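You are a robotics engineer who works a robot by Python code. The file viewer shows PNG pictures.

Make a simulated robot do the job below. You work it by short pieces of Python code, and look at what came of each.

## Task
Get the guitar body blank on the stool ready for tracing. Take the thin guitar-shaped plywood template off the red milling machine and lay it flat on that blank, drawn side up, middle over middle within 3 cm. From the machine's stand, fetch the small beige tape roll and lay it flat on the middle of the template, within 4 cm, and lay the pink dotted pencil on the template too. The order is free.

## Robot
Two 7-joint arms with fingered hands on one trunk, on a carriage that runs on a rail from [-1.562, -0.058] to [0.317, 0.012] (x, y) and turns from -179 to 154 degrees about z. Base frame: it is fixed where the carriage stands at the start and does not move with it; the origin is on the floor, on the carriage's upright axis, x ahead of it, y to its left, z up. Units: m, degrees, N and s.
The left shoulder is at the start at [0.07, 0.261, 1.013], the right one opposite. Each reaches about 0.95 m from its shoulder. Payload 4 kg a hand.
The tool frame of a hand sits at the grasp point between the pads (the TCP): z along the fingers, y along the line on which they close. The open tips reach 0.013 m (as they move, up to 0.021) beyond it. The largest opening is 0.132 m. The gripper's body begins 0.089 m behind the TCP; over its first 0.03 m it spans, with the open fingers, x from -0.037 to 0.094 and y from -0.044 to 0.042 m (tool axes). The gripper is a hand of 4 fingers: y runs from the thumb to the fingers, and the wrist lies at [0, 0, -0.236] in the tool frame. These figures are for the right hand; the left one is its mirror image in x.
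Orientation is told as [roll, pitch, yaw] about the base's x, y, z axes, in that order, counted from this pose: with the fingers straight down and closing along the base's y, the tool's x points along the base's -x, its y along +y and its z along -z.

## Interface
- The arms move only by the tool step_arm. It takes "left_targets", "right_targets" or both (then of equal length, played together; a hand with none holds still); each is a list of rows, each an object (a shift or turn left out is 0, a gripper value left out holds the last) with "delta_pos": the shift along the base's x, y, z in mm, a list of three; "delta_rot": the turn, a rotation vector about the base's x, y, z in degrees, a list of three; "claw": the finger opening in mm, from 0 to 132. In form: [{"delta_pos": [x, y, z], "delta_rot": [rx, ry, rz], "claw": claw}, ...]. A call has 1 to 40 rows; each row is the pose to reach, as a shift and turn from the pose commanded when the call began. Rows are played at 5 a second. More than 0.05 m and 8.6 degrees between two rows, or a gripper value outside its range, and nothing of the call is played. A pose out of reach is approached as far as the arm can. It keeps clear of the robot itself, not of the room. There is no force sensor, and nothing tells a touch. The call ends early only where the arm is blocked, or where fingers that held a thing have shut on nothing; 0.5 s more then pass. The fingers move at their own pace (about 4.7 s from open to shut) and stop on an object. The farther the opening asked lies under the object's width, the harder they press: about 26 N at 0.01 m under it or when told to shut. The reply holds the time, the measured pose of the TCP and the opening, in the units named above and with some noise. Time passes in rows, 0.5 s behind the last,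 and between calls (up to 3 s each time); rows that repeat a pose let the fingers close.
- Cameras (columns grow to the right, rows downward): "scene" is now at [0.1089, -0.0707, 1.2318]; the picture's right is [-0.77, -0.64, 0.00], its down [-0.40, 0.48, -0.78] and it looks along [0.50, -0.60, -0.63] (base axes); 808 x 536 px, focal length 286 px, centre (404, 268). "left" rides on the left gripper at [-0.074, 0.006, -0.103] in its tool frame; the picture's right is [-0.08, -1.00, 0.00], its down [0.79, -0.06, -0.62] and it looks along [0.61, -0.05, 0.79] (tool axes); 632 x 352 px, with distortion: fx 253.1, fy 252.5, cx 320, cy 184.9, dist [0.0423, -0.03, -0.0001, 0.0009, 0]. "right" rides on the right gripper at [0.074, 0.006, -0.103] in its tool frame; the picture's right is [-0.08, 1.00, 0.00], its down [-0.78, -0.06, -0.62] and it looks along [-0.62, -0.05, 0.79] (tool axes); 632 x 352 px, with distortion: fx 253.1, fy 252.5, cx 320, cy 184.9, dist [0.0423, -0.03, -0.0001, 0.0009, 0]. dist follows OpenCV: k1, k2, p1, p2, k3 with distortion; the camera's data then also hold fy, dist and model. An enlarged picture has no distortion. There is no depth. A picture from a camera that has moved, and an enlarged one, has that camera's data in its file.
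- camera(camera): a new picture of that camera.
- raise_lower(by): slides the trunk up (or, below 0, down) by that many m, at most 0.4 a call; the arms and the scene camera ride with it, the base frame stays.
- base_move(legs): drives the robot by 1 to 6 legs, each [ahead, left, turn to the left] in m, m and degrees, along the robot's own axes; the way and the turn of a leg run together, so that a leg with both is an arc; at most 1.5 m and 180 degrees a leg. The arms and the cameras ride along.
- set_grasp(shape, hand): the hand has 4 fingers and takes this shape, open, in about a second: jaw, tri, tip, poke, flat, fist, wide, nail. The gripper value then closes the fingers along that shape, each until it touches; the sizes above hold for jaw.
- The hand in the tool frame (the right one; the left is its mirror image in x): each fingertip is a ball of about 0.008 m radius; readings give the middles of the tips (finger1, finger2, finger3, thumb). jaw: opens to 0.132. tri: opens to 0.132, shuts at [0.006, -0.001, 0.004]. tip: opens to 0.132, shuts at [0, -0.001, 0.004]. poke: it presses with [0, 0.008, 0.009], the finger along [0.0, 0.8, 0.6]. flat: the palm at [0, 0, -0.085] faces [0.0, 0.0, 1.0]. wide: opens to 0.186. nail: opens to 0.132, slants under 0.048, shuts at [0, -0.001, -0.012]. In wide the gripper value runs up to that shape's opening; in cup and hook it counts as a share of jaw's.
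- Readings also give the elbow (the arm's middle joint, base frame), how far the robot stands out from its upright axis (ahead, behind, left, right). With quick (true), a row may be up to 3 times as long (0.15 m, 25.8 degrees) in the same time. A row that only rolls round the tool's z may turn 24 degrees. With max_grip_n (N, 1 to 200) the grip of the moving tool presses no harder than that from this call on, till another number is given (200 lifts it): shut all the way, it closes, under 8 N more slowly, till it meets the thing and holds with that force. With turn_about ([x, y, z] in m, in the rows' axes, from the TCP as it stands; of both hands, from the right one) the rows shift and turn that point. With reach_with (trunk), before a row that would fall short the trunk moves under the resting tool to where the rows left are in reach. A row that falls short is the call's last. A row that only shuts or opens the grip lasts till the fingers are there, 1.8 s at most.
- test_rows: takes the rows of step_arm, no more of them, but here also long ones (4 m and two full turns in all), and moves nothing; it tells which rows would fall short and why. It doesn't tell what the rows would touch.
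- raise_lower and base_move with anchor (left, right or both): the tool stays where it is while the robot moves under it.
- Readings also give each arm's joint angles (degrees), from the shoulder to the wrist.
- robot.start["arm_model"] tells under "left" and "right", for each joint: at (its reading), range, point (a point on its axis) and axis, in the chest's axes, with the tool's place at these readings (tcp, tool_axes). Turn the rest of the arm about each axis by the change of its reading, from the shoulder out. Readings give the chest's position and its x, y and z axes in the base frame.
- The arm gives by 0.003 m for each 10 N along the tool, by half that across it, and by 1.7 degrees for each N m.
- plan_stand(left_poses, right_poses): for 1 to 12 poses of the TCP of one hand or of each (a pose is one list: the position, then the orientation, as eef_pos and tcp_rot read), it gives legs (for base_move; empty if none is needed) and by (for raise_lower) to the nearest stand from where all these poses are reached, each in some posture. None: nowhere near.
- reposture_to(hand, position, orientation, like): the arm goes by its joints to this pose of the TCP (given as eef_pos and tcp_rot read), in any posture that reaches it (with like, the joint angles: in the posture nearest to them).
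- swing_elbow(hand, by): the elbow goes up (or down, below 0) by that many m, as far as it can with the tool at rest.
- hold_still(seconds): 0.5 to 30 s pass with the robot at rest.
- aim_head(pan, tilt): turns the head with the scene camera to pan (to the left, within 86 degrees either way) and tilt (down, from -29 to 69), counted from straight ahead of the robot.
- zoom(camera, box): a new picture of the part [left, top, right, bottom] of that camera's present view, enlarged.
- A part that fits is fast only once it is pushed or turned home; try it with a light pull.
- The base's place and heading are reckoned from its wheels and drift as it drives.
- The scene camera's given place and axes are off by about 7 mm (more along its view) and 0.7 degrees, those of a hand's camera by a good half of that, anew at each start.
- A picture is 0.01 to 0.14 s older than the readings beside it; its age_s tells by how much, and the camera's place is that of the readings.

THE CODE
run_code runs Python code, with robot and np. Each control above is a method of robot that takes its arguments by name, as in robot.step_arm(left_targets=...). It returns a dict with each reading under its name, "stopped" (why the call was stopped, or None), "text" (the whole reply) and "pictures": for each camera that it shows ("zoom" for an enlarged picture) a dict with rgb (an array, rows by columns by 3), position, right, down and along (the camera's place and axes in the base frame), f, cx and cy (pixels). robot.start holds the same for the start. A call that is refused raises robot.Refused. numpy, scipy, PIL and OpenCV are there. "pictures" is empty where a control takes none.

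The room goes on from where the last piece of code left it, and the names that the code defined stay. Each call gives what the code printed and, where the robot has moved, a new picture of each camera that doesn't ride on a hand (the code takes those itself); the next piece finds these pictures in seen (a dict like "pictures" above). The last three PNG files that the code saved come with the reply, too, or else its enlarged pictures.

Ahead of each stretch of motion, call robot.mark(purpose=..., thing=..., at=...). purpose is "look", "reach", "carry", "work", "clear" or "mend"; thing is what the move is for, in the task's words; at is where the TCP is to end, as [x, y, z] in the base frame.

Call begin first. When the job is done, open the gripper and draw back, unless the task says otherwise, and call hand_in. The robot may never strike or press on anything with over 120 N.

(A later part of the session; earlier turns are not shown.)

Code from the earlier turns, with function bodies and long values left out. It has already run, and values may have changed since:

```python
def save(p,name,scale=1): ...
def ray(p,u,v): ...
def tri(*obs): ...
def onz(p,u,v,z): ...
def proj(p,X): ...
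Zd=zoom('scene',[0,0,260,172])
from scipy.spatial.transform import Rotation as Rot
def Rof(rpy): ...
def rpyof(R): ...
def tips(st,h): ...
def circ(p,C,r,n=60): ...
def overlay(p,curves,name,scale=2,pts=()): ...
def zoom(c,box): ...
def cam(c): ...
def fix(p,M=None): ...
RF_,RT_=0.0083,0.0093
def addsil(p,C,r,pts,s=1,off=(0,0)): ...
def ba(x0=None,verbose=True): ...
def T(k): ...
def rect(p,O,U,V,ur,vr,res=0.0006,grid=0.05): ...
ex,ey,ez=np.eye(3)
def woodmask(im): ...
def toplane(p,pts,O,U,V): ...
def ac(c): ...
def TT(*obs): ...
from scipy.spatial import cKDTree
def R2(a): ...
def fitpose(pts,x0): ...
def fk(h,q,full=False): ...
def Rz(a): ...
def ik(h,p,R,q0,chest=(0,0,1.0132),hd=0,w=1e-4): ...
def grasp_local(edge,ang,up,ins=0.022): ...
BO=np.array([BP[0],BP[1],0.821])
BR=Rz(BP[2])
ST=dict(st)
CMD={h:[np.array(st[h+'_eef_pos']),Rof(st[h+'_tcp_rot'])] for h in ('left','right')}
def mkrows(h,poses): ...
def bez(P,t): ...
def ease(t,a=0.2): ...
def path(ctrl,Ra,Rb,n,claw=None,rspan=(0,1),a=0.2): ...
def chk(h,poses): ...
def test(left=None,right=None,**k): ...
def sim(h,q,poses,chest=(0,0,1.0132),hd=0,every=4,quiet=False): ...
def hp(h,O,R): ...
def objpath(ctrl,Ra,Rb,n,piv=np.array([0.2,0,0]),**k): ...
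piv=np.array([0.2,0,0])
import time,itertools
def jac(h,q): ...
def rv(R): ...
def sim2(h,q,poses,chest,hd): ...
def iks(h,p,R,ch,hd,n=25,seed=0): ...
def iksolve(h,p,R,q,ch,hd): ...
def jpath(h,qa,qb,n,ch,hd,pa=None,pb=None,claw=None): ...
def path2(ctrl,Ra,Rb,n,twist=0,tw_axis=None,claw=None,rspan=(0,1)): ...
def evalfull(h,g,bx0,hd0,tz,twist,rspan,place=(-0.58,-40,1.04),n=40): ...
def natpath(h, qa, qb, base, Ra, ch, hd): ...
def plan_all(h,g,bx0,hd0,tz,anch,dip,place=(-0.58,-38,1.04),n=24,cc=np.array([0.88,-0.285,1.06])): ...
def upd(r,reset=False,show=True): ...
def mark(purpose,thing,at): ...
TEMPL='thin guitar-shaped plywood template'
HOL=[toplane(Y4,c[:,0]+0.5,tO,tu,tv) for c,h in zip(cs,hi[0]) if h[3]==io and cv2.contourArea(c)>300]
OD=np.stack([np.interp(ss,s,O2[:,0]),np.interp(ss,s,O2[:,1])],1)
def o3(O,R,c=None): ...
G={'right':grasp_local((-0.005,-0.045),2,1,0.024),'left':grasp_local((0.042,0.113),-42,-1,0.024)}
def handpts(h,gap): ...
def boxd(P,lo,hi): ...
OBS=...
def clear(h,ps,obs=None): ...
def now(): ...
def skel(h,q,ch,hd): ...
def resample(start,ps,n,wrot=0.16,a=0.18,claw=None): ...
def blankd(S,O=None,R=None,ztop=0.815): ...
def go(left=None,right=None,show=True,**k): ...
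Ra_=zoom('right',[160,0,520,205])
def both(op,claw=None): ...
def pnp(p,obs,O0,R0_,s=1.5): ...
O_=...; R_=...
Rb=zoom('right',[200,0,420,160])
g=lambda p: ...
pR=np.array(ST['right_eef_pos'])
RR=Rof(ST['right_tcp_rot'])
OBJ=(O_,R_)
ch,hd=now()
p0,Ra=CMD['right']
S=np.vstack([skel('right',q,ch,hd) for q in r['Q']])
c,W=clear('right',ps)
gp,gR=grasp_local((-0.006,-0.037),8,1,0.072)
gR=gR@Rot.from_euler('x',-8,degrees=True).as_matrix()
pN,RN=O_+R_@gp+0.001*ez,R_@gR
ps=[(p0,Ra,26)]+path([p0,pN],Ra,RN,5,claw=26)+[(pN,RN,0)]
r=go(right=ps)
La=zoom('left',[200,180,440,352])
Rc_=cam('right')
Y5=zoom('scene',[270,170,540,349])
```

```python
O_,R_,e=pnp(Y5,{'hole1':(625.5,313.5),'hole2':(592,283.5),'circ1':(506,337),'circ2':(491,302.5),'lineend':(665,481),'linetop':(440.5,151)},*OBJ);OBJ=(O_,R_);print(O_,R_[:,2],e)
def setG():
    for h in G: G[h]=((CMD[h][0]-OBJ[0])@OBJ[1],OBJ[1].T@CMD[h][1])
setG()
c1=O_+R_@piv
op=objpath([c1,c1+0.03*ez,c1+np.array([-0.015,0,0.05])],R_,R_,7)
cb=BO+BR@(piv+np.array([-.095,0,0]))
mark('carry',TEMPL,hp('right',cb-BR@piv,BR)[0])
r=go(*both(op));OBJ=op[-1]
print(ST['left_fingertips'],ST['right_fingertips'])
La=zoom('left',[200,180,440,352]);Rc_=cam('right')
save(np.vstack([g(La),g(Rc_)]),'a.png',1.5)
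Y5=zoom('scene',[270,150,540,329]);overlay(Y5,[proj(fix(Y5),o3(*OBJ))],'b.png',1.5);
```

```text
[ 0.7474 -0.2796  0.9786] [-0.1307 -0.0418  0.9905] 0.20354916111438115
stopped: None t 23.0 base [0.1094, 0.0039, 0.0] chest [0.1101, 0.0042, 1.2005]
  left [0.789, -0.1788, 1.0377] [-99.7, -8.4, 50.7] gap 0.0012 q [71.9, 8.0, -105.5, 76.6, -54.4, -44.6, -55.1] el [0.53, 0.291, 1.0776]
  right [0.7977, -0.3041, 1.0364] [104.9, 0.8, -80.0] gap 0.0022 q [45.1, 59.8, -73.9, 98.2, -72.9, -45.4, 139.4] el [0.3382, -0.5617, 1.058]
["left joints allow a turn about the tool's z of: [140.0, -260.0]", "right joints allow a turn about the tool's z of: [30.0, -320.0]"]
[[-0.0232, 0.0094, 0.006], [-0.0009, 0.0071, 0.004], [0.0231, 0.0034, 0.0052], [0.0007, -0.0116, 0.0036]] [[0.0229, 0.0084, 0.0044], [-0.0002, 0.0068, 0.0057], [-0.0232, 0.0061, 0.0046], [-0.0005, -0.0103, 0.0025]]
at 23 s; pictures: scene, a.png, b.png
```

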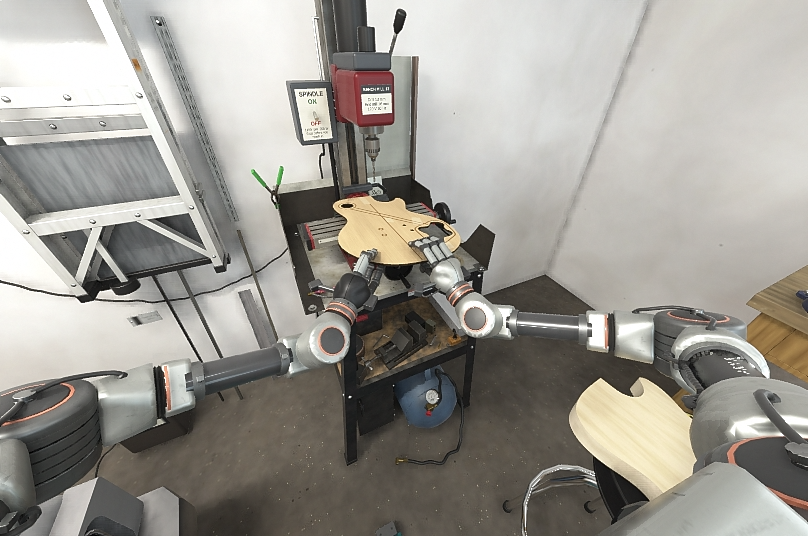

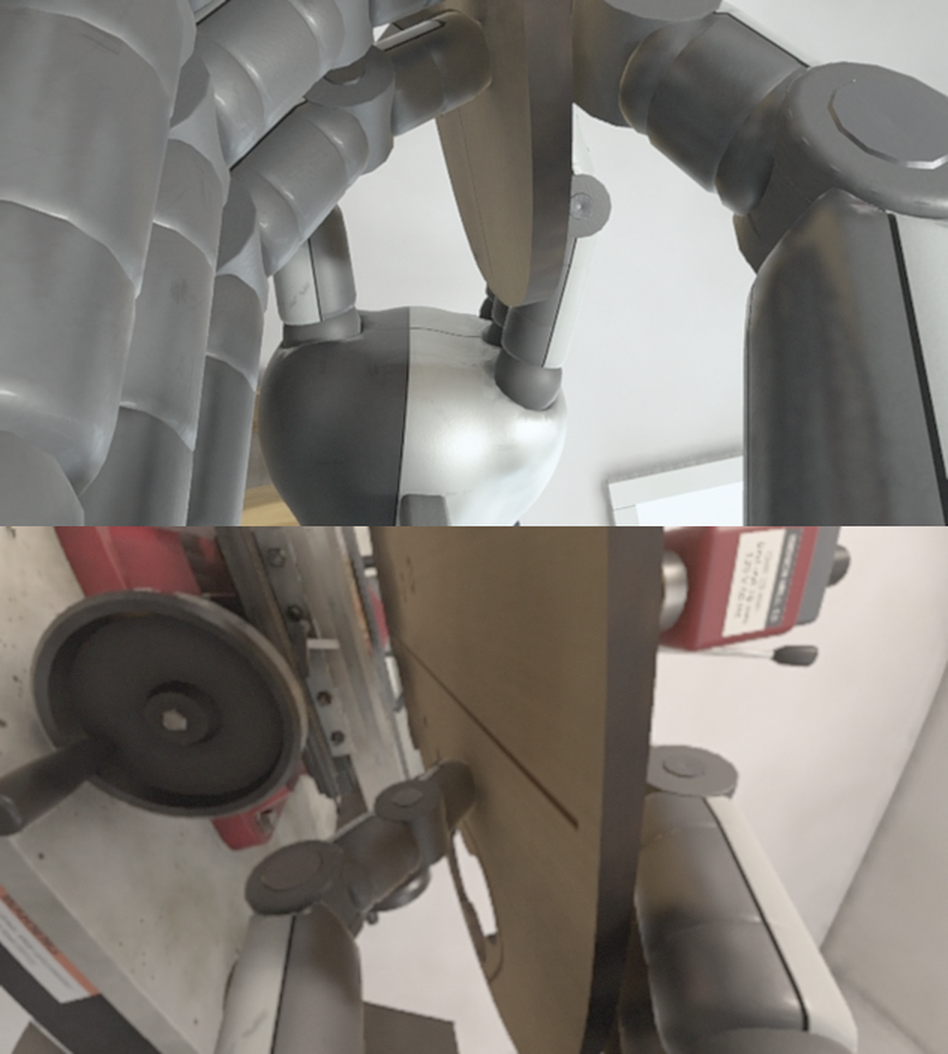

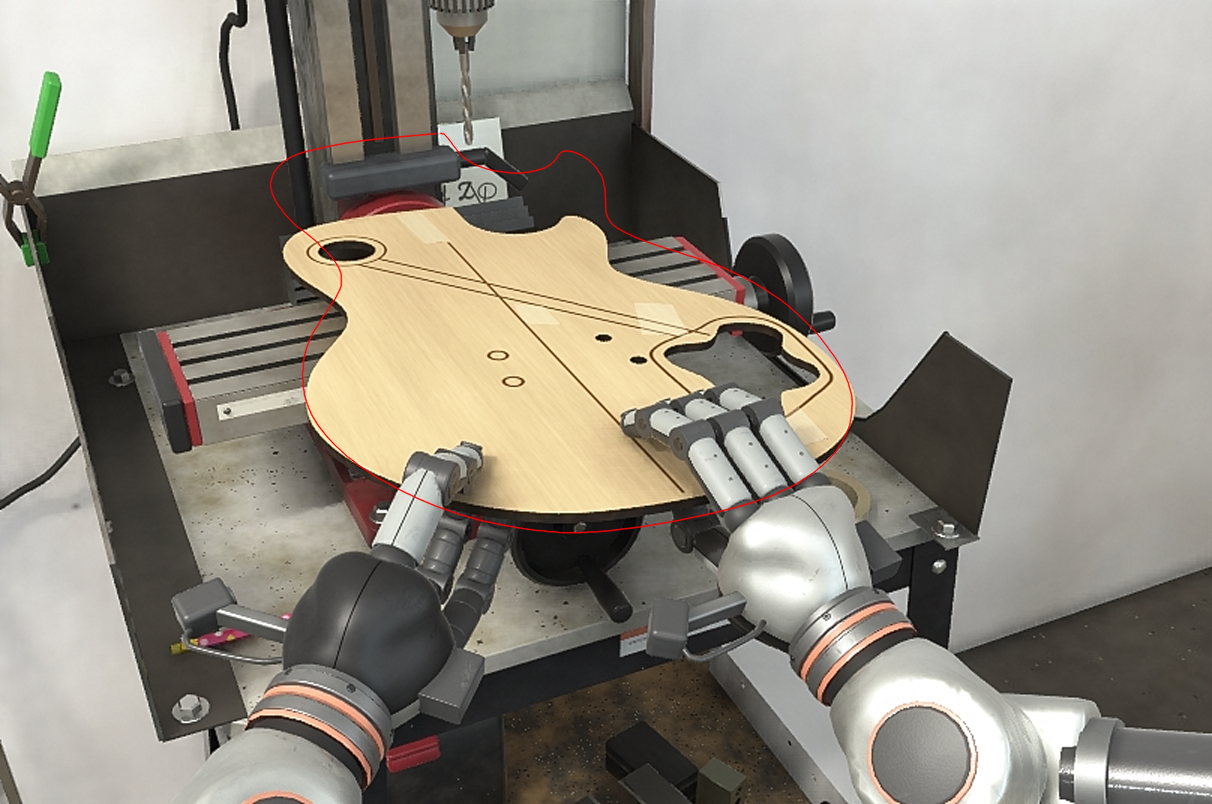

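```python
O_,R_,e=pnp(Y5,{'hole1':(638.5,359.5),'hole2':(603.5,338),'circ1':(513.5,381.5),'circ2':(497.5,355.5),'lineend':(682,491),'linetop':(447.5,242)},*OBJ)
print(O_,R_[:,2],e,np.degrees(rv(OBJ[1].T@R_)))
for y in (-0.17,-0.27,-0.38):
    for x in (1.001,1.105,1.17): print(x,y,O_[2]-(R_[0,2]*(x-O_[0])+R_[1,2]*(y-O_[1]))/R_[2,2]-0.006)
for h in G: print(h,((tips(ST,h)-O_)@R_))
pR=np.array(ST['right_eef_pos']);RR=Rof(ST['right_tcp_rot']);E=(o3(O_,R_)-pR)@RR
print(E[(np.abs(E[:,0])<0.03)&(E[:,2]<0)][::3])
Rb=zoom('right',[200,0,400,180]);Lb=zoom('left',[170,0,390,140])
save(g(Rb),'a.png',2);save(g(Lb),'b.png',2)
Yb=zoom('scene',[400,225,470,285]);save(Yb,'c.png',1.5)
```

```text
[ 0.7333 -0.2807  1.0395] [ 0.0307 -0.0392  0.9988] 0.48577594644669375 [ 0.1935  9.27   -0.6417]
1.001 -0.17 1.0296384896827409
1.105 -0.17 1.02643653526101
1.17 -0.17 1.0244353137474285
1.001 -0.27 1.0257185251451721
1.105 -0.27 1.0225165707234416
1.17 -0.27 1.02051534920986
1.001 -0.38 1.0214065641538468
1.105 -0.38 1.018204609732116
1.17 -0.38 1.0162033882185344
right [[ 0.0622 -0.0025  0.0084]
 [ 0.0671 -0.0252  0.0079]
 [ 0.0695 -0.0481  0.0076]
 [ 0.0689 -0.0257 -0.0094]]
left [[ 0.0809  0.1128 -0.0088]
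 [ 0.0645  0.0975 -0.01  ]
 [ 0.0488  0.0789 -0.0094]
 [ 0.0585  0.0974  0.0078]]
[[ 0.0279  0.0198 -0.0641]
 [ 0.019   0.02   -0.0657]
 [ 0.0101  0.0201 -0.067 ]
 [ 0.0011  0.0201 -0.0679]
 [-0.0078  0.0199 -0.0684]
 [-0.0168  0.0198 -0.0688]
 [-0.0257  0.0193 -0.0682]]
at 23 s; pictures: a.png, b.png, c.png
```

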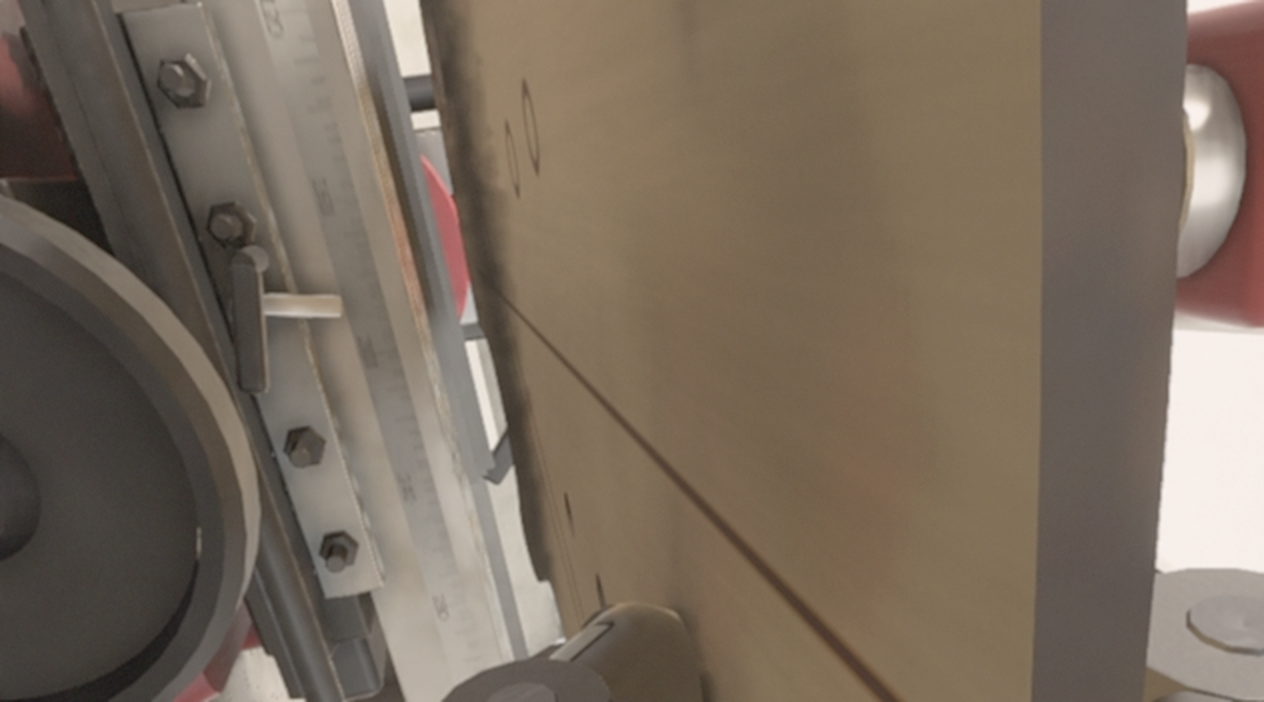

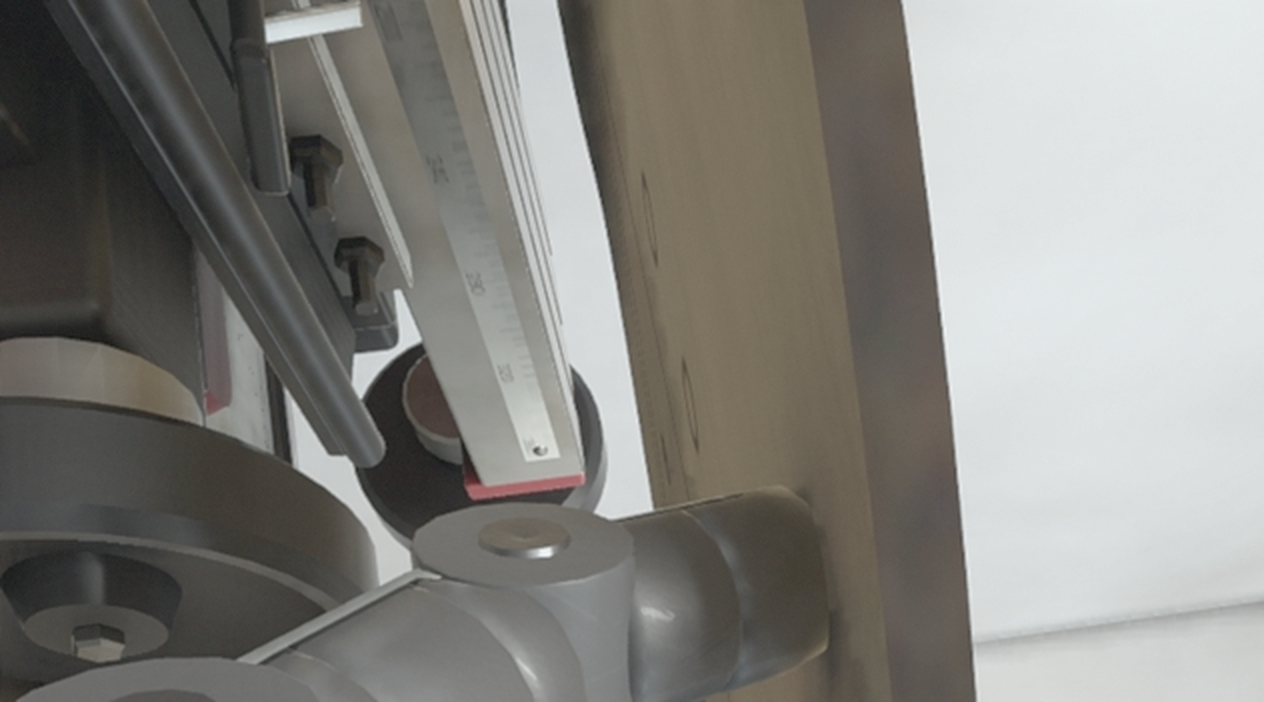

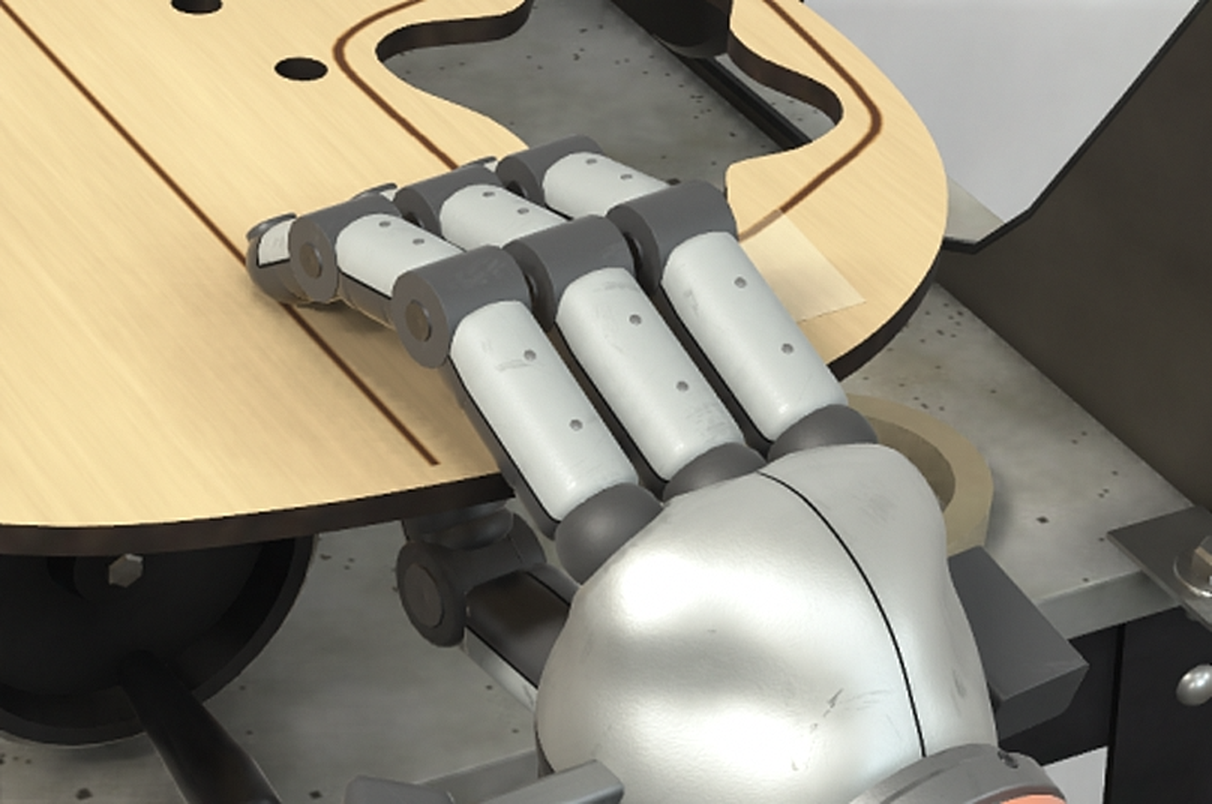

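```python
OBJ=(O_,R_);setG();ch,hd=now();c1=O_+R_@piv
print('drill',*TT((Zd,634/1.5,425/1.5),(Ra_,840/2,270/2),(Y5,469/1.5,144/1.5)))
def pushgrasp(h,back,pitch=-6):
    edge,ang,up=((-0.007,-0.03),-2,1) if h=='right' else ((0.042,0.113),-42,-1)
    gp,gR=grasp_local(edge,ang,up,-back);return gp,gR@Rot.from_euler('x',-pitch*up,degrees=True).as_matrix()
cc=c1+np.array([-0.06,0,0.035]);Rc=Rz(3)
op1=objpath([c1,c1+0.025*ez,cc],R_,Rc,5)
SD=BO+BR@np.array([-0.1,0,0]);cb=SD+BR@piv
res=[]
q1={h:sim2(h,ST[h+'_joint angles'],[hp(h,*o) for o in op1],ch,hd)['q'] for h in G};print(q1)
for bx in (-0.5,-0.56,-0.62,-0.68):
  for hd1 in (-32,-40,-48):
    for tz in (0.97,1.02,1.1,1.2):
        ch1=np.array([bx,0.0372*bx,tz]);op2=objpath([ch1+Rz(hd1)@(cc-ch),cb+0.05*ez,cb],Rz(hd1)@Rc,BR,16);out=[]
        for h in G:
            ps=[hp(h,*o) for o in op2];a,A_=pushgrasp(h,0.028);b,_=pushgrasp(h,0.018)
            ps+=path([ps[-1][0],SD+BR@a],ps[-1][1],BR@A_,6)+path([SD+BR@a,BO+BR@b],BR@A_,BR@A_,5)
            out.append(sim2(h,q1[h],ps,ch1,hd1))
        if max(r['err'] for r in out)<0.003: print(bx,hd1,tz,(ch1+Rz(hd1)@(cc-ch)).round(2),[('mg %.0f sv %.3f st %.0f'%(r['mg'].min(),r['sv'].min(),np.abs(np.diff(r['Q'],axis=0)).max())) for r in out],out[0]['Q'][15].round(0),out[1]['Q'][15].round(0))
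```

```text
drill [ 1.0454 -0.2703  1.1185] [0.0006 0.0018 0.0013]
{'right': array([ 42.9394,  67.9316, -73.877 , 110.4482, -72.4772, -48.738 , 135.2977]), 'left': array([  70.7515,    9.0454, -105.322 ,   89.4048,  -50.1157,  -54.6966,  -65.9748])}
at 23 s; pictures: none, as the robot has not moved
```

```python
for bx in (-0.5,-0.58,-0.66):
  for hd1 in (-32,-44):
    for tz in (0.95,1.1):
        ch1=np.array([bx,0.0372*bx,tz]);op2=objpath([ch1+Rz(hd1)@(cc-ch),cb+0.05*ez,cb],Rz(hd1)@Rc,BR,16)
        print(bx,hd1,tz)
        for h in G:
            ps=[hp(h,*o) for o in op2];a,A_=pushgrasp(h,0.028);b,_=pushgrasp(h,0.018)
            ps+=path([ps[-1][0],SD+BR@a],ps[-1][1],BR@A_,6)+path([SD+BR@a,BO+BR@b],BR@A_,BR@A_,5)
            r=sim2(h,q1[h],ps,ch1,hd1);print('    ',h,len(r['Q']),'err %.3f'%r['err'],r['Q'][min(15,len(r['Q'])-1)].round(0),r['q'].round(0),'mg %.0f sv %.3f'%(r['mg'].min(),r['sv'].min()))
```

```text
-0.5 -32 0.95
     right 7 err 0.028 [  85.   68. -113.   98.  -90.  -44.  172.] [  85.   68. -113.   98.  -90.  -44.  172.] mg 0 sv 0.124
     left 27 err 0.014 [  64.  -22. -102.   54.  -33.  -86.  -82.] [  75.  -13. -101.   73.   -6.  -88.  -79.] mg 1 sv 0.119
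-0.5 -32 1.1
     right 7 err 0.037 [  82.   61. -122.   92.  -89.  -56.  171.] [  82.   61. -122.   92.  -89.  -56.  171.] mg 1 sv 0.140
     left 14 err 0.026 [  50.  -23. -103.   38.  -48.  -78.  -69.] [  50.  -23. -103.   38.  -48.  -78.  -69.] mg 0 sv 0.086
-0.5 -44 0.95
     right 7 err 0.027 [  83.   61. -110.   96.  -90.  -43.  172.] [  83.   61. -110.   96.  -90.  -43.  172.] mg 0 sv 0.119
     left 27 err 0.001 [ 64.  -9. -97.  65. -34. -94. -86.] [ 62.   0. -83.  83. -23. -94. -92.] mg 11 sv 0.144
-0.5 -44 1.1
     right 7 err 0.031 [  77.   56. -113.   90.  -92.  -50.  172.] [  77.   56. -113.   90.  -92.  -50.  172.] mg 0 sv 0.133
     left 27 err 0.001 [  52.  -16. -103.   40.  -41.  -86.  -69.] [ 52.  -1. -90.  68. -31. -85. -78.] mg 7 sv 0.089
-0.58 -32 0.95
     right 7 err 0.026 [  80.   64. -107.   94.  -90.  -42.  172.] [  80.   64. -107.   94.  -90.  -42.  172.] mg 0 sv 0.116
     left 27 err 0.001 [  66.  -20. -101.   46.  -33.  -76.  -78.] [ 66.  -9. -86.  65. -19. -76. -89.] mg 3 sv 0.100
-0.58 -32 1.1
     right 7 err 0.040 [  78.   58. -114.   89.  -89.  -52.  170.] [  78.   58. -114.   89.  -89.  -52.  170.] mg 2 sv 0.135
     left 15 err 0.029 [  54.  -21. -106.   31.  -43.  -72.  -63.] [  54.  -21. -106.   31.  -43.  -72.  -63.] mg 2 sv 0.068
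-0.58 -44 0.95
     right 7 err 0.027 [  76.   57. -100.   93.  -91.  -38.  170.] [  76.   57. -100.   93.  -91.  -38.  170.] mg 2 sv 0.112
     left 27 err 0.001 [ 67.  -3. -97.  64. -33. -87. -83.] [ 65.   7. -83.  81. -19. -86. -90.] mg 19 sv 0.142
-0.58 -44 1.1
     right 7 err 0.028 [  75.   52. -109.   86.  -92.  -48.  172.] [  75.   52. -109.   86.  -92.  -48.  172.] mg 0 sv 0.130
     left 27 err 0.001 [  55.  -10. -103.   39.  -41.  -80.  -65.] [ 55.   4. -89.  65. -29. -77. -75.] mg 13 sv 0.086
-0.66 -32 0.95
     right 7 err 0.028 [ 75.  60. -98.  90. -91. -38. 171.] [ 75.  60. -98.  90. -91. -38. 171.] mg 1 sv 0.113
     left 27 err 0.001 [  69.  -17. -101.   38.  -33.  -66.  -72.] [ 70.  -6. -86.  57. -17. -65. -86.] mg 6 sv 0.081
-0.66 -32 1.1
     right 7 err 0.044 [  75.   55. -109.   86.  -88.  -48.  170.] [  75.   55. -109.   86.  -88.  -48.  170.] mg 2 sv 0.130
     left 15 err 0.030 [  59.  -21. -117.   22.  -33.  -65.  -54.] [  59.  -21. -117.   22.  -33.  -65.  -54.] mg 2 sv 0.043
-0.66 -44 0.95
     right 7 err 0.029 [ 76.  52. -99.  89. -89. -37. 168.] [ 76.  52. -99.  89. -89. -37. 168.] mg 4 sv 0.109
     left 27 err 0.001 [ 69.   2. -97.  60. -32. -79. -78.] [ 68.  12. -84.  75. -16. -76. -87.] mg 25 sv 0.131
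-0.66 -44 1.1
     right 7 err 0.028 [  73.   48. -105.   82.  -92.  -45.  172.] [  73.   48. -105.   82.  -92.  -45.  172.] mg 0 sv 0.127
     left 27 err 0.001 [  57.   -7. -103.   32.  -40.  -71.  -59.] [ 58.   8. -90.  58. -27. -67. -71.] mg 16 sv 0.069
at 23 s; pictures: none, as the robot has not moved
```

```python
def swing(h,q,dz):
    q=np.array(q,float);P0,R0_,_,pts=jac(h,q);z0=pts[3][2]
    for i in range(200):
        P,R,J,pts=jac(h,q)
        if abs(pts[3][2]-z0)>=abs(dz):break
        nv=np.linalg.svd(J)[2][-1];s=np.sign(jac(h,q+nv*0.1)[3][3][2]-pts[3][2])*np.sign(dz)
        q=q+s*nv+np.degrees(np.linalg.pinv(J)@np.r_[P0-P,rv(R0_@R.T)])
    return q
def placeplan(h,ch1,hd1,cc,n=16,m=(6,5)):
    op2=objpath([ch1+Rz(hd1)@(cc-ch),cb+0.05*ez,cb],Rz(hd1)@Rc,BR,n)
    ps=[hp(h,*o) for o in op2];a,A_=pushgrasp(h,0.028);b,_=pushgrasp(h,0.018)
    return ps+path([ps[-1][0],SD+BR@a],ps[-1][1],BR@A_,m[0])+path([SD+BR@a,BO+BR@b],BR@A_,BR@A_,m[1])
h='right'
for bx,hd1,tz in ((-0.55,-42,0.97),(-0.55,-42,1.03),(-0.5,-48,1.03)):
    ch1=np.array([bx,0.0372*bx,tz]);print(bx,hd1,tz)
    for dz in (0,-0.05,-0.1,-0.15):
        q=swing(h,q1[h],dz) if dz else q1[h]
        r=sim2(h,q,placeplan(h,ch1,hd1,cc,30),ch1,hd1);print('    ',dz,q.round(0),len(r['Q']),'err %.3f'%r['err'],r['Q'][min(29,len(r['Q'])-1)].round(0),r['q'].round(0),'mg %.0f sv %.3f st %.0f'%(r['mg'].min(),r['sv'].min(),np.abs(np.diff(r['Q'],axis=0)).max()))
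    full=[hp(h,*o) for o in op1]+[(ch+Rz(-hd1)@(x[0]-ch1),Rz(-hd1)@x[1]) for x in placeplan(h,ch1,hd1,cc,20)]
    print('     ',robot.test_rows(**{h+'_targets':mkrows(h,full)})['text'].split('\n')[0][:320])
```

```text
-0.55 -42 0.97
     0 [ 43.  68. -74. 110. -72. -49. 135.] 13 err 0.029 [  80.   59. -108.   94.  -89.  -42.  170.] [  80.   59. -108.   94.  -89.  -42.  170.] mg 2 sv 0.117 st 29
     -0.05 [ 23.  63. -49. 110. -76. -39. 131.] 13 err 0.024 [  80.   59. -108.   94.  -90.  -42.  171.] [  80.   59. -108.   94.  -90.  -42.  171.] mg 1 sv 0.097 st 40
     -0.1 [ 11.  55. -31. 110. -79. -29. 126.] 13 err 0.025 [  80.   59. -107.   94.  -90.  -42.  171.] [  80.   59. -107.   94.  -90.  -42.  171.] mg 1 sv 0.079 st 39
     -0.15 [  5.  44. -18. 110. -81. -18. 120.] 13 err 0.022 [  81.   59. -109.   93.  -90.  -43.  172.] [  81.   59. -109.   93.  -90.  -43.  172.] mg 0 sv 0.049 st 45
      right hand would fall short: row 13, 14, 15, 16, 17, 18, 19, 20, 21, 22, 23, 24, 25, 26, 27, 28, 29, 30, 31, 32, 33, 34, 35, 36 (row 13: joint 7 at its end (1 is at the shoulder); short by 0.004 m and 1.0 degrees; another posture of the arm reaches the last pose; with reach_with the robot looks for a place from which t
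-0.55 -42 1.03
     0 [ 43.  68. -74. 110. -72. -49. 135.] 13 err 0.028 [  80.   57. -112.   92.  -89.  -47.  171.] [  80.   57. -112.   92.  -89.  -47.  171.] mg 1 sv 0.124 st 32
     -0.05 [ 23.  63. -49. 110. -76. -39. 131.] 13 err 0.027 [  81.   56. -113.   91.  -89.  -47.  171.] [  81.   56. -113.   91.  -89.  -47.  171.] mg 1 sv 0.104 st 36
     -0.1 [ 11.  55. -31. 110. -79. -29. 126.] 13 err 0.024 [  82.   56. -114.   91.  -89.  -48.  172.] [  82.   56. -114.   91.  -89.  -48.  172.] mg 0 sv 0.083 st 42
     -0.15 [  5.  44. -18. 110. -81. -18. 120.] 13 err 0.027 [  81.   56. -114.   91.  -89.  -47.  171.] [  81.   56. -114.   91.  -89.  -47.  171.] mg 1 sv 0.051 st 36
      right hand would fall short: row 13, 14, 15, 16, 17, 18, 19, 20, 21, 22, 23, 24, 25, 26, 27, 28, 29, 30, 31, 32, 33, 34, 35, 36 (row 13: joint 7 at its end (1 is at the shoulder); short by 0.005 m and 1.0 degrees; another posture of the arm reaches the last pose; with reach_with the robot looks for a place from which t
-0.5 -48 1.03
     0 [ 43.  68. -74. 110. -72. -49. 135.] 13 err 0.027 [  83.   56. -116.   93.  -89.  -48.  171.] [  83.   56. -116.   93.  -89.  -48.  171.] mg 1 sv 0.124 st 36
     -0.05 [ 23.  63. -49. 110. -76. -39. 131.] 13 err 0.026 [  84.   55. -117.   93.  -89.  -49.  172.] [  84.   55. -117.   93.  -89.  -49.  172.] mg 0 sv 0.104 st 39
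     -0.1 [ 11.  55. -31. 110. -79. -29. 126.] 13 err 0.026 [  83.   56. -116.   93.  -89.  -48.  172.] [  83.   56. -116.   93.  -89.  -48.  172.] mg 0 sv 0.083 st 39
     -0.15 [  5.  44. -18. 110. -81. -18. 120.] 13 err 0.026 [  84.   55. -117.   93.  -89.  -49.  172.] [  84.   55. -117.   93.  -89.  -49.  172.] mg 0 sv 0.051 st 39
      right hand would fall short: row 13, 14, 15, 16, 17, 18, 19, 20, 21, 22, 23, 24, 25, 26, 27, 28, 29, 30, 31, 32, 33, 34, 35, 36 (row 13: joint 7 at its end (1 is at the shoulder); short by 0.006 m and 1.0 degrees; another posture of the arm reaches the last pose; with reach_with the robot looks for a place from which t
at 23 s; pictures: scene
```

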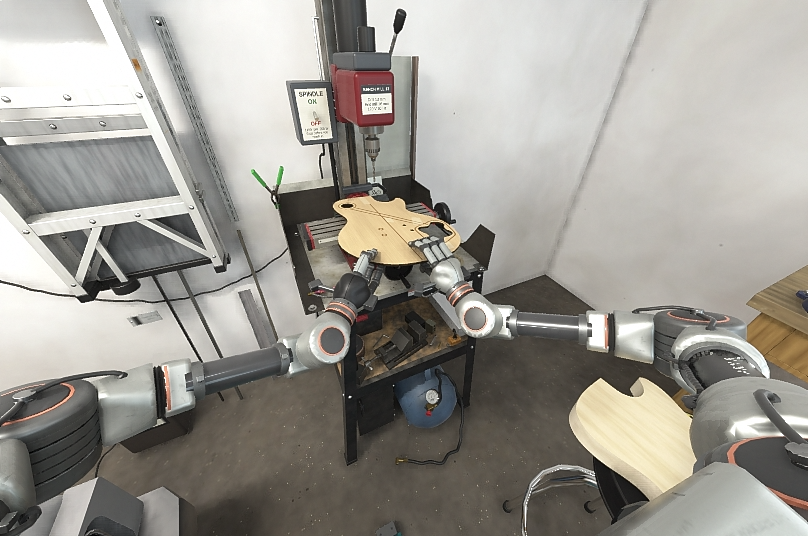

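```python
def Ry(a): return Rot.from_euler('y',a,degrees=True).as_matrix()
def fullplan(h,cc,Rc,ch1,hd1,n1=10,n2=30,m=(6,5)):
    op1=objpath([c1,c1+np.array([-0.03,0,0.035]),c1+np.array([min(-0.03,(cc-c1)[0]*0.9),0,0.04]),cc],R_,Rc,n1)
    op2=objpath([ch1+Rz(hd1)@(cc-ch),cb+0.06*ez,cb],Rz(hd1)@Rc,BR,n2,rspan=(0,0.85))
    ps=[hp(h,*o) for o in op2];a,A_=pushgrasp(h,0.028);b,_=pushgrasp(h,0.018)
    ps=ps+path([ps[-1][0],SD+BR@a],ps[-1][1],BR@A_,m[0])+path([SD+BR@a,BO+BR@b],BR@A_,BR@A_,m[1])
    return [hp(h,*o) for o in op1]+[(ch+Rz(-hd1)@(x[0]-ch1),Rz(-hd1)@x[1]) for x in ps]
t0=time.time();found=[]
for (bx,hd1) in ((-0.56,-40),):
  for cx in (0.85,0.75):
    for cy in (-0.27,-0.17):
      for cz in (1.1,1.17,1.25):
        for pit in (0,8):
          for yaw in (3,20):
            cc=np.array([cx,cy,cz]);Rc=Rz(yaw)@Ry(pit);tz=0.92+1.2-cz;ch1=np.array([bx,0.0372*bx,tz])
            out=[sim2(h,ST[h+'_joint angles'],fullplan(h,cc,Rc,ch1,hd1),ch,0) for h in G]
            if max(r['err'] for r in out)<0.004: print(bx,hd1,round(tz,2),cc,pit,yaw,[('mg %.0f sv %.3f st %.0f'%(r['mg'].min(),r['sv'].min(),np.abs(np.diff(r['Q'],axis=0)).max())) for r in out],out[0]['Q'][9].round(0),out[0]['Q'][39].round(0))
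print(time.time()-t0)
```

```text
-0.56 -40 0.87 [ 0.85 -0.27  1.25] 8 3 ['mg 10 sv 0.075 st 9', 'mg 14 sv 0.137 st 7'] [ 66.  76. -69. 134. -17. -46.  96.] [ 60.  19. -35.  38. -31.  57.  78.]
-0.56 -40 0.87 [ 0.85 -0.27  1.25] 8 20 ['mg 9 sv 0.022 st 36', 'mg 13 sv 0.139 st 8'] [ 32.  77. -21. 111. -76.   6. 159.] [ 59.  14. -19.  35. -49.  62.  82.]
-0.56 -40 0.95 [ 0.85 -0.17  1.17] 8 3 ['mg 10 sv 0.046 st 16', 'mg 13 sv 0.132 st 6'] [ 58.  58. -75. 134. -30. -62.  92.] [ 58.  12. -19.  24. -45.  68.  70.]
-0.56 -40 0.87 [ 0.85 -0.17  1.25] 0 3 ['mg 11 sv 0.066 st 9', 'mg 14 sv 0.138 st 7'] [ 61.  57. -72. 133. -32. -61.  92.] [ 59.  16. -26.  37. -41.  60.  80.]
-0.56 -40 0.87 [ 0.85 -0.17  1.25] 8 3 ['mg 7 sv 0.082 st 9', 'mg 14 sv 0.138 st 8'] [ 70.  58. -73. 137. -14. -65.  85.] [ 61.  22. -43.  40. -22.  55.  75.]
-0.56 -40 0.87 [ 0.85 -0.17  1.25] 8 20 ['mg 18 sv 0.075 st 10', 'mg 14 sv 0.139 st 8'] [ 73.  73. -76. 126. -24. -25. 106.] [ 60.  20. -39.  39. -27.  56.  77.]
-0.56 -40 0.87 [ 0.75 -0.17  1.25] 8 20 ['mg 1 sv 0.051 st 12', 'mg 10 sv 0.140 st 9'] [ 60.  85. -65. 143. -25. -31. 107.] [ 60.  18. -33.  38. -34.  58.  79.]
1.68306565284729
at 23 s; pictures: none, as the robot has not moved
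```

```python
OS=OD[::40]
def objplans(x,n1=8,n2=24):
    cx,cy,cz,pit,yaw,bx,hd1,tz,bump,pb=x
    cc=np.array([cx,cy,cz]);Rc=Rz(yaw)@Ry(pit);ch1=np.array([bx,0.0372*bx,tz])
    op1=objpath([c1,c1+np.array([-0.01,0,0.03]),cc],R_,Rc,n1)
    s0=ch1+Rz(hd1)@(cc-ch)
    o=path([s0,s0+bump*ez,cb+0.07*ez,cb],Rz(hd1)@Rc,BR,n2,rspan=(0,0.9))
    op2=[]
    for i,(p,R,_) in enumerate(o):
        t=(i+1)/n2;R=R@Ry(pb*6.75*t*(1-t)**2);op2.append((p-R@piv,R))
    return op1,op2,ch1,hd1
def relplan(h,op1,op2,ch1,hd1,m=(5,3)):
    ps=[hp(h,*o) for o in op2];a,A_=pushgrasp(h,0.028);b,_=pushgrasp(h,0.018)
    ps=ps+path([ps[-1][0],SD+BR@a],ps[-1][1],BR@A_,m[0])+path([SD+BR@a,BO+BR@b],BR@A_,BR@A_,m[1])
    return [hp(h,*o) for o in op1]+[(ch+Rz(-hd1)@(x[0]-ch1),Rz(-hd1)@x[1]) for x in ps]
rng=np.random.default_rng(1);t0=time.time();found=[]
lo=np.array([0.78,-0.28,1.06,0,0,-0.62,-46,0.9,0,0]);hi=np.array([0.9,-0.15,1.11,14,20,-0.52,-34,1.05,0.1,10]);cnt=0
while time.time()-t0<40:
    x=rng.uniform(lo,hi);op1,op2,ch1,hd1=objplans(x);cnt+=1
    out=[]
    for h in G:
        r=sim2(h,ST[h+'_joint angles'],relplan(h,op1,op2,ch1,hd1),ch,0);out.append(r)
        if r['err']>0.004:break
    else:
        zl=min((lambda W:W[W[:,0]>0.98,2].min())(o3(*o,OS)) for o in op1)
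        dr=min(((np.array([1.045,-0.27,1.118])-o[0])@o[1][:,2]) for o in op1)
        bl=min(blankd(o3(*o,OS)).min() for o in op2[:18])
        mg=min(r['mg'].min() for r in out);sv=min(r['sv'].min() for r in out);stp=max(np.abs(np.diff(r['Q'],axis=0)).max() for r in out)
        if zl>1.018 and dr>0.02 and bl>0.02: found.append((stp,mg,sv,zl,dr,bl,x,out[0]['Q'][31]))
print(cnt,len(found));found.sort(key=lambda f:f[0]-f[1])
for f in found[:14]: print(np.round(f[:6],3),f[6].round(2),f[7].round(0))
```

```text
1887 55
[12.92  11.796  0.05   1.03   0.031  0.027] [  0.88  -0.16   1.1    3.89   5.1   -0.55 -39.94   0.97   0.05   7.02] [ 56.  13. -26.  24. -37.  68.  68.]
[13.323  9.956  0.046  1.031  0.048  0.032] [  0.79  -0.16   1.11  10.03  17.94  -0.54 -39.96   1.     0.03   7.32] [ 54.  14. -28.  23. -34.  70.  65.]
[15.351 11.391  0.022  1.029  0.039  0.026] [  0.89  -0.16   1.11  10.96   9.02  -0.53 -42.28   1.01   0.03   9.11] [ 58.  12. -47.  16. -15.  72.  59.]
[13.567  8.949  0.05   1.031  0.059  0.034] [  0.79  -0.15   1.08   6.03  13.18  -0.53 -40.19   1.01   0.07   9.03] [ 52.  14. -24.  25. -37.  71.  65.]
[13.987  8.91   0.04   1.028  0.03   0.024] [  0.89  -0.2    1.11   8.45  12.3   -0.58 -36.34   0.97   0.08   4.67] [ 58.  14. -23.  20. -38.  68.  66.]
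[15.652 10.452  0.023  1.03   0.054  0.03 ] [  0.86  -0.15   1.09  10.22   5.67  -0.53 -41.56   1.01   0.01   4.28] [ 59.  10. -24.  12. -39.  75.  62.]
[13.585  8.366  0.043  1.028  0.057  0.034] [  0.84  -0.21   1.1   12.69   1.54  -0.53 -41.11   1.     0.04   6.86] [ 55.  15. -38.  23. -24.  69.  63.]
[13.711  8.304  0.043  1.03   0.038  0.027] [  0.86  -0.16   1.09   3.25   6.46  -0.54 -39.05   1.01   0.04   9.92] [ 54.  14. -27.  22. -34.  71.  64.]
[14.418  8.826  0.035  1.026  0.07   0.029] [  0.87  -0.28   1.08  14.     8.16  -0.53 -40.74   1.02   0.09   5.86] [ 55.  13. -28.  18. -33.  73.  62.]
[12.017  6.123  0.062  1.026  0.051  0.038] [  0.89  -0.27   1.1   10.87   1.03  -0.53 -38.71   1.01   0.09   6.74] [ 50.  18. -30.  30. -30.  67.  65.]
[14.743  7.715  0.031  1.02   0.072  0.027] [  0.85  -0.18   1.08  14.     4.35  -0.53 -40.12   1.03   0.05   5.51] [ 55.  13. -31.  17. -30.  73.  61.]
[16.563  9.34   0.033  1.031  0.026  0.027] [  0.87  -0.16   1.1    3.85   9.27  -0.58 -36.77   0.96   0.04   5.88] [ 56.  14. -18.  24. -44.  68.  69.]
[11.855  4.255  0.062  1.029  0.057  0.038] [  0.8   -0.26   1.11  11.93   2.39  -0.52 -37.8    1.02   0.07   8.34] [ 48.  19. -28.  31. -31.  68.  65.]
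[13.666  5.979  0.044  1.029  0.069  0.029] [  0.83  -0.17   1.08  12.83   0.42  -0.53 -38.59   1.02   0.03   6.74] [ 52.  16. -30.  23. -30.  71.  62.]
at 23 s; pictures: none, as the robot has not moved
```

```python
def objplans(x,n1=8,n2=24):
    cx,cy,cz,pit,yaw,bx,hd1,ez_,bump,pb=x
    cc=np.array([cx,cy,cz]);Rc=Rz(yaw)@Ry(pit);tz=cb[2]+0.04-ez_;ch1=np.array([bx,0.0372*bx,tz])
    op1=objpath([c1,c1+np.array([-0.01,0,0.03]),cc],R_,Rc,n1)
    s0=ch1+Rz(hd1)@(cc-ch);e0=cb+0.04*ez
    o=path([s0,s0+(e0-s0)*0.15+bump*ez,e0],Rz(hd1)@Rc,BR@Ry(2),n2)
    op2=[]
    for i,(p,R,_) in enumerate(o):
        t=(i+1)/n2;R=R@Ry(pb*6.75*t*(1-t)**2);op2.append((p-R@piv,R))
    op2+=objpath([e0,cb],BR@Ry(2),BR,2)
    return op1,op2,ch1,hd1
rng=np.random.default_rng(1);t0=time.time();found=[]
lo=np.array([0.8,-0.28,1.06,0,0,-0.58,-44,-0.09,0,0]);hi=np.array([0.9,-0.16,1.1,8,15,-0.5,-36,-0.02,0.16,8]);cnt=0
while time.time()-t0<40:
    x=rng.uniform(lo,hi);op1,op2,ch1,hd1=objplans(x);cnt+=1
    out=[]
    for h in G:
        r=sim2(h,ST[h+'_joint angles'],relplan(h,op1,op2,ch1,hd1),ch,0);out.append(r)
        if r['err']>0.004:break
    else:
        zl=min((lambda W:W[W[:,0]>0.98,2].min())(o3(*o,OS)) for o in op1)
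        dr=min(((np.array([1.045,-0.27,1.118])-o[0])@o[1][:,2]) for o in op1)
        mg=min(r['mg'].min() for r in out);sv=min(r['sv'].min() for r in out);stp=max(np.abs(np.diff(r['Q'],axis=0)).max() for r in out)
        if zl>1.018 and dr>0.025: found.append((stp,mg,sv,zl,dr,ch1[2],x,out[0]['Q'][33]))
print(cnt,len(found));found.sort(key=lambda f:f[0]-0.5*f[1])
for f in found[:14]: print(np.round(f[:6],3),f[6].round(2),f[7].round(0))
```

```text
2022 512
[ 9.552 12.957  0.057  1.03   0.036  0.885] [  0.82  -0.21   1.1    4.06   1.06  -0.55 -39.8   -0.02   0.15   3.1 ] [ 57.  18. -27.  39. -39.  59.  79.]
[10.018 13.858  0.074  1.03   0.027  0.883] [  0.89  -0.17   1.1    3.35   6.97  -0.56 -39.36  -0.02   0.12   6.52] [ 59.  19. -34.  37. -31.  58.  77.]
[ 9.325 12.378  0.057  1.029  0.038  0.887] [  0.84  -0.23   1.09   3.3    3.82  -0.55 -39.61  -0.03   0.12   7.17] [ 56.  20. -30.  41. -36.  58.  79.]
[10.11  13.846  0.076  1.03   0.051  0.885] [  0.84  -0.16   1.09   5.55   7.82  -0.56 -40.84  -0.02   0.03   7.91] [ 60.  19. -37.  37. -28.  58.  75.]
[ 8.515 10.631  0.059  1.029  0.068  0.891] [  0.83  -0.2    1.06   5.47   4.09  -0.52 -40.14  -0.03   0.12   7.87] [ 54.  22. -31.  46. -34.  57.  80.]
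[ 8.785 11.133  0.07   1.029  0.063  0.893] [  0.84  -0.18   1.08   7.24   9.56  -0.53 -41.15  -0.03   0.13   7.94] [ 56.  23. -40.  45. -25.  55.  76.]
[ 9.713 12.989  0.066  1.029  0.057  0.893] [  0.83  -0.22   1.09   7.83   7.48  -0.54 -40.97  -0.03   0.09   7.33] [ 58.  20. -38.  39. -28.  57.  75.]
[ 8.981 11.523  0.066  1.027  0.069  0.896] [  0.86  -0.25   1.07   7.77   1.14  -0.54 -39.45  -0.03   0.04   7.97] [ 55.  21. -30.  43. -35.  58.  78.]
[10.38  14.225  0.074  1.028  0.07   0.887] [  0.87  -0.18   1.06   7.63   8.26  -0.57 -39.41  -0.03   0.09   7.94] [ 60.  19. -38.  36. -27.  58.  75.]
[ 8.863 11.146  0.067  1.029  0.036  0.899] [  0.89  -0.17   1.09   5.15   9.04  -0.52 -40.72  -0.04   0.     7.47] [ 54.  21. -29.  44. -37.  59.  79.]
[ 9.48  12.368  0.056  1.028  0.042  0.892] [  0.89  -0.21   1.09   6.56   7.16  -0.54 -40.88  -0.03   0.12   4.97] [ 57.  18. -30.  40. -36.  59.  78.]
[ 9.563 12.534  0.059  1.028  0.044  0.911] [  0.89  -0.21   1.09   7.69  12.44  -0.53 -40.93  -0.05   0.13   7.69] [ 56.  21. -36.  41. -28.  58.  75.]
[ 9.337 12.075  0.045  1.03   0.04   0.901] [  0.86  -0.18   1.1    6.86  14.85  -0.53 -40.69  -0.04   0.14   5.7 ] [ 55.  19. -29.  41. -37.  60.  78.]
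[ 9.926 13.25   0.039  1.03   0.062  0.889] [  0.82  -0.19   1.08   6.28  14.52  -0.55 -40.71  -0.03   0.12   7.73] [ 58.  17. -29.  37. -38.  60.  78.]
at 23 s; pictures: none, as the robot has not moved
```

```python
X=[0.86,-0.22,1.09,5,4,-0.55,-40,-0.02,0.11,6]
op1,op2,ch1,hd1=objplans(X,8,20)
t=test(*[relplan(h,op1,op2,ch1,hd1) for h in ('left','right')])
for h in G:
    r=sim2(h,ST[h+'_joint angles'],relplan(h,op1,op2,ch1,hd1),ch,0);print(h,r['err'],r['mg'].min(),r['sv'].min(),np.abs(np.diff(r['Q'],axis=0)).max())
if t['text'].startswith('every row'):
    mark('carry',TEMPL,hp('right',SD,BR)[0])
    r=go(*both(op1));OBJ=op1[-1]
    Y5=zoom('scene',[250,140,520,319]);overlay(Y5,[proj(fix(Y5),o3(*OBJ))],'b.png',1.5)
```

```text
every row is in reach
left fingertips at the last pose, as now bent (base frame): [[0.862, -0.02, 1.126], [0.864, -0.043, 1.129], [0.87, -0.066, 1.132], [0.866, -0.043, 1.147]]
right fingertips at the last pose, as now bent (base frame): [[0.937, -0.162, 1.146], [0.955, -0.176, 1.145], [0.972, -0.192, 1.144], [0.952, -0.179, 1.128]]
right 0.000800418209399311 20.17552128648107 0.06225830519883736 9.421395730153684
left 0.0009838302451892786 13.169346255755043 0.1360568016415365 4.612100294485813
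stopped: None t 25.0 base [0.1094, 0.0039, 0.0] chest [0.1102, 0.0049, 1.2026]
  left [0.7102, -0.1301, 1.0969] [-98.9, -4.6, 52.6] gap 0.0011 q [73.9, 17.2, -104.4, 104.0, -40.6, -57.6, -71.6] el [0.5271, 0.3488, 1.0947]
  right [0.7259, -0.2556, 1.1024] [101.6, -0.7, -77.9] gap 0.0022 q [46.4, 65.4, -75.2, 121.2, -55.2, -49.8, 116.3] el [0.3191, -0.5819, 1.0826]
["left joints allow a turn about the tool's z of: [140.0, -200.0]", "right joints allow a turn about the tool's z of: [190.0, -310.0]"]
at 25 s; pictures: scene, b.png
```

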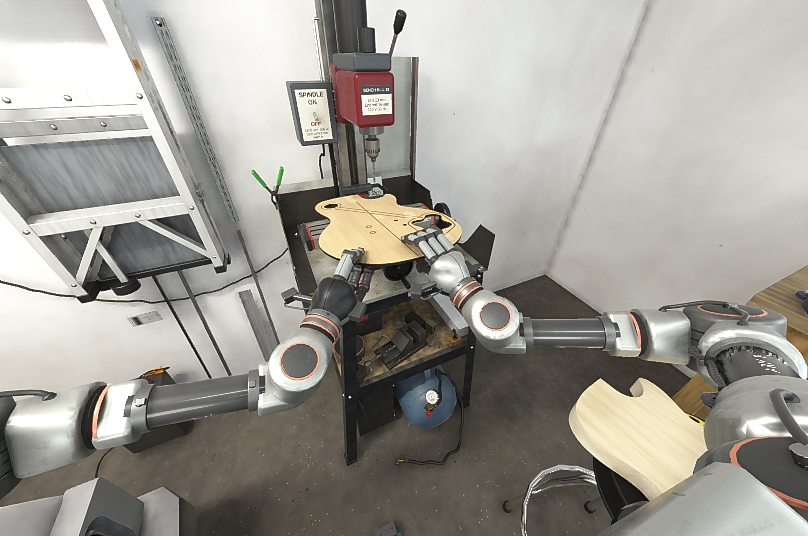

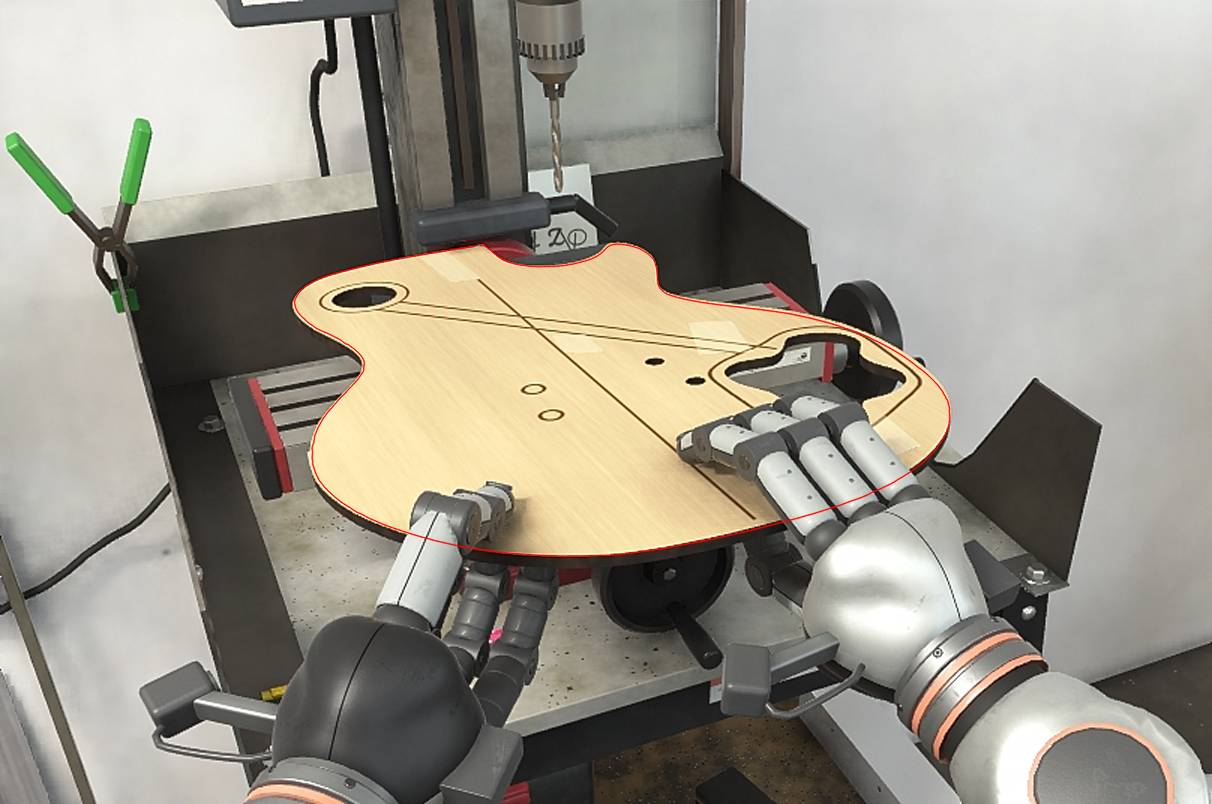

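```python
B1=zoom('scene',[550,365,760,505]);save(B1,'a.png',1.5)
def ride(fn,**k):
    global OBJ
    c_a,h_a=now();r=fn(**k);upd(r);c_b,h_b=now();A=Rz(h_b-h_a)
    for h in CMD:
        CMD[h]=[c_b+A@(CMD[h][0]-c_a),A@CMD[h][1]]
        print('   diff',h,np.array(ST[h+'_eef_pos'])-CMD[h][0],np.degrees(rv(Rof(ST[h+'_tcp_rot'])@CMD[h][1].T)).round(2))
    if HELD: OBJ=(c_b+A@(OBJ[0]-c_a),A@OBJ[1])
    return r
HELD=True
r=ride(robot.base_move,legs=[[-0.675,-0.025,-40]])
Y5=zoom('scene',[200,160,500,359]);overlay(Y5,[proj(fix(Y5),o3(*OBJ)),proj(fix(Y5),o3(BO-0.007*ez,BR))],'b.png',1.5);
```

```text
stopped: None t 29.3 base [-0.5108, -0.0185, -39.3] chest [-0.5111, -0.0198, 1.2025]
  left [-0.1297, -0.506, 1.0957] [-98.9, -4.5, 13.3] gap 0.0012 q [73.7, 17.1, -104.4, 103.8, -40.8, -57.5, -71.3] el [0.0294, -0.0206, 1.0929]
  right [-0.1988, -0.6115, 1.1015] [101.7, -0.9, -117.1] gap 0.002 q [46.4, 65.3, -75.1, 121.1, -55.3, -49.9, 116.4] el [-0.7238, -0.606, 1.0867]
['cut short: leg 1']
   diff left [ 0.0025 -0.0005 -0.0024] [-0.08  0.54  0.03]
   diff right [ 0.     -0.001  -0.0006] [ 0.01  0.02 -0.1 ]
at 29 s; pictures: scene, a.png, b.png
```

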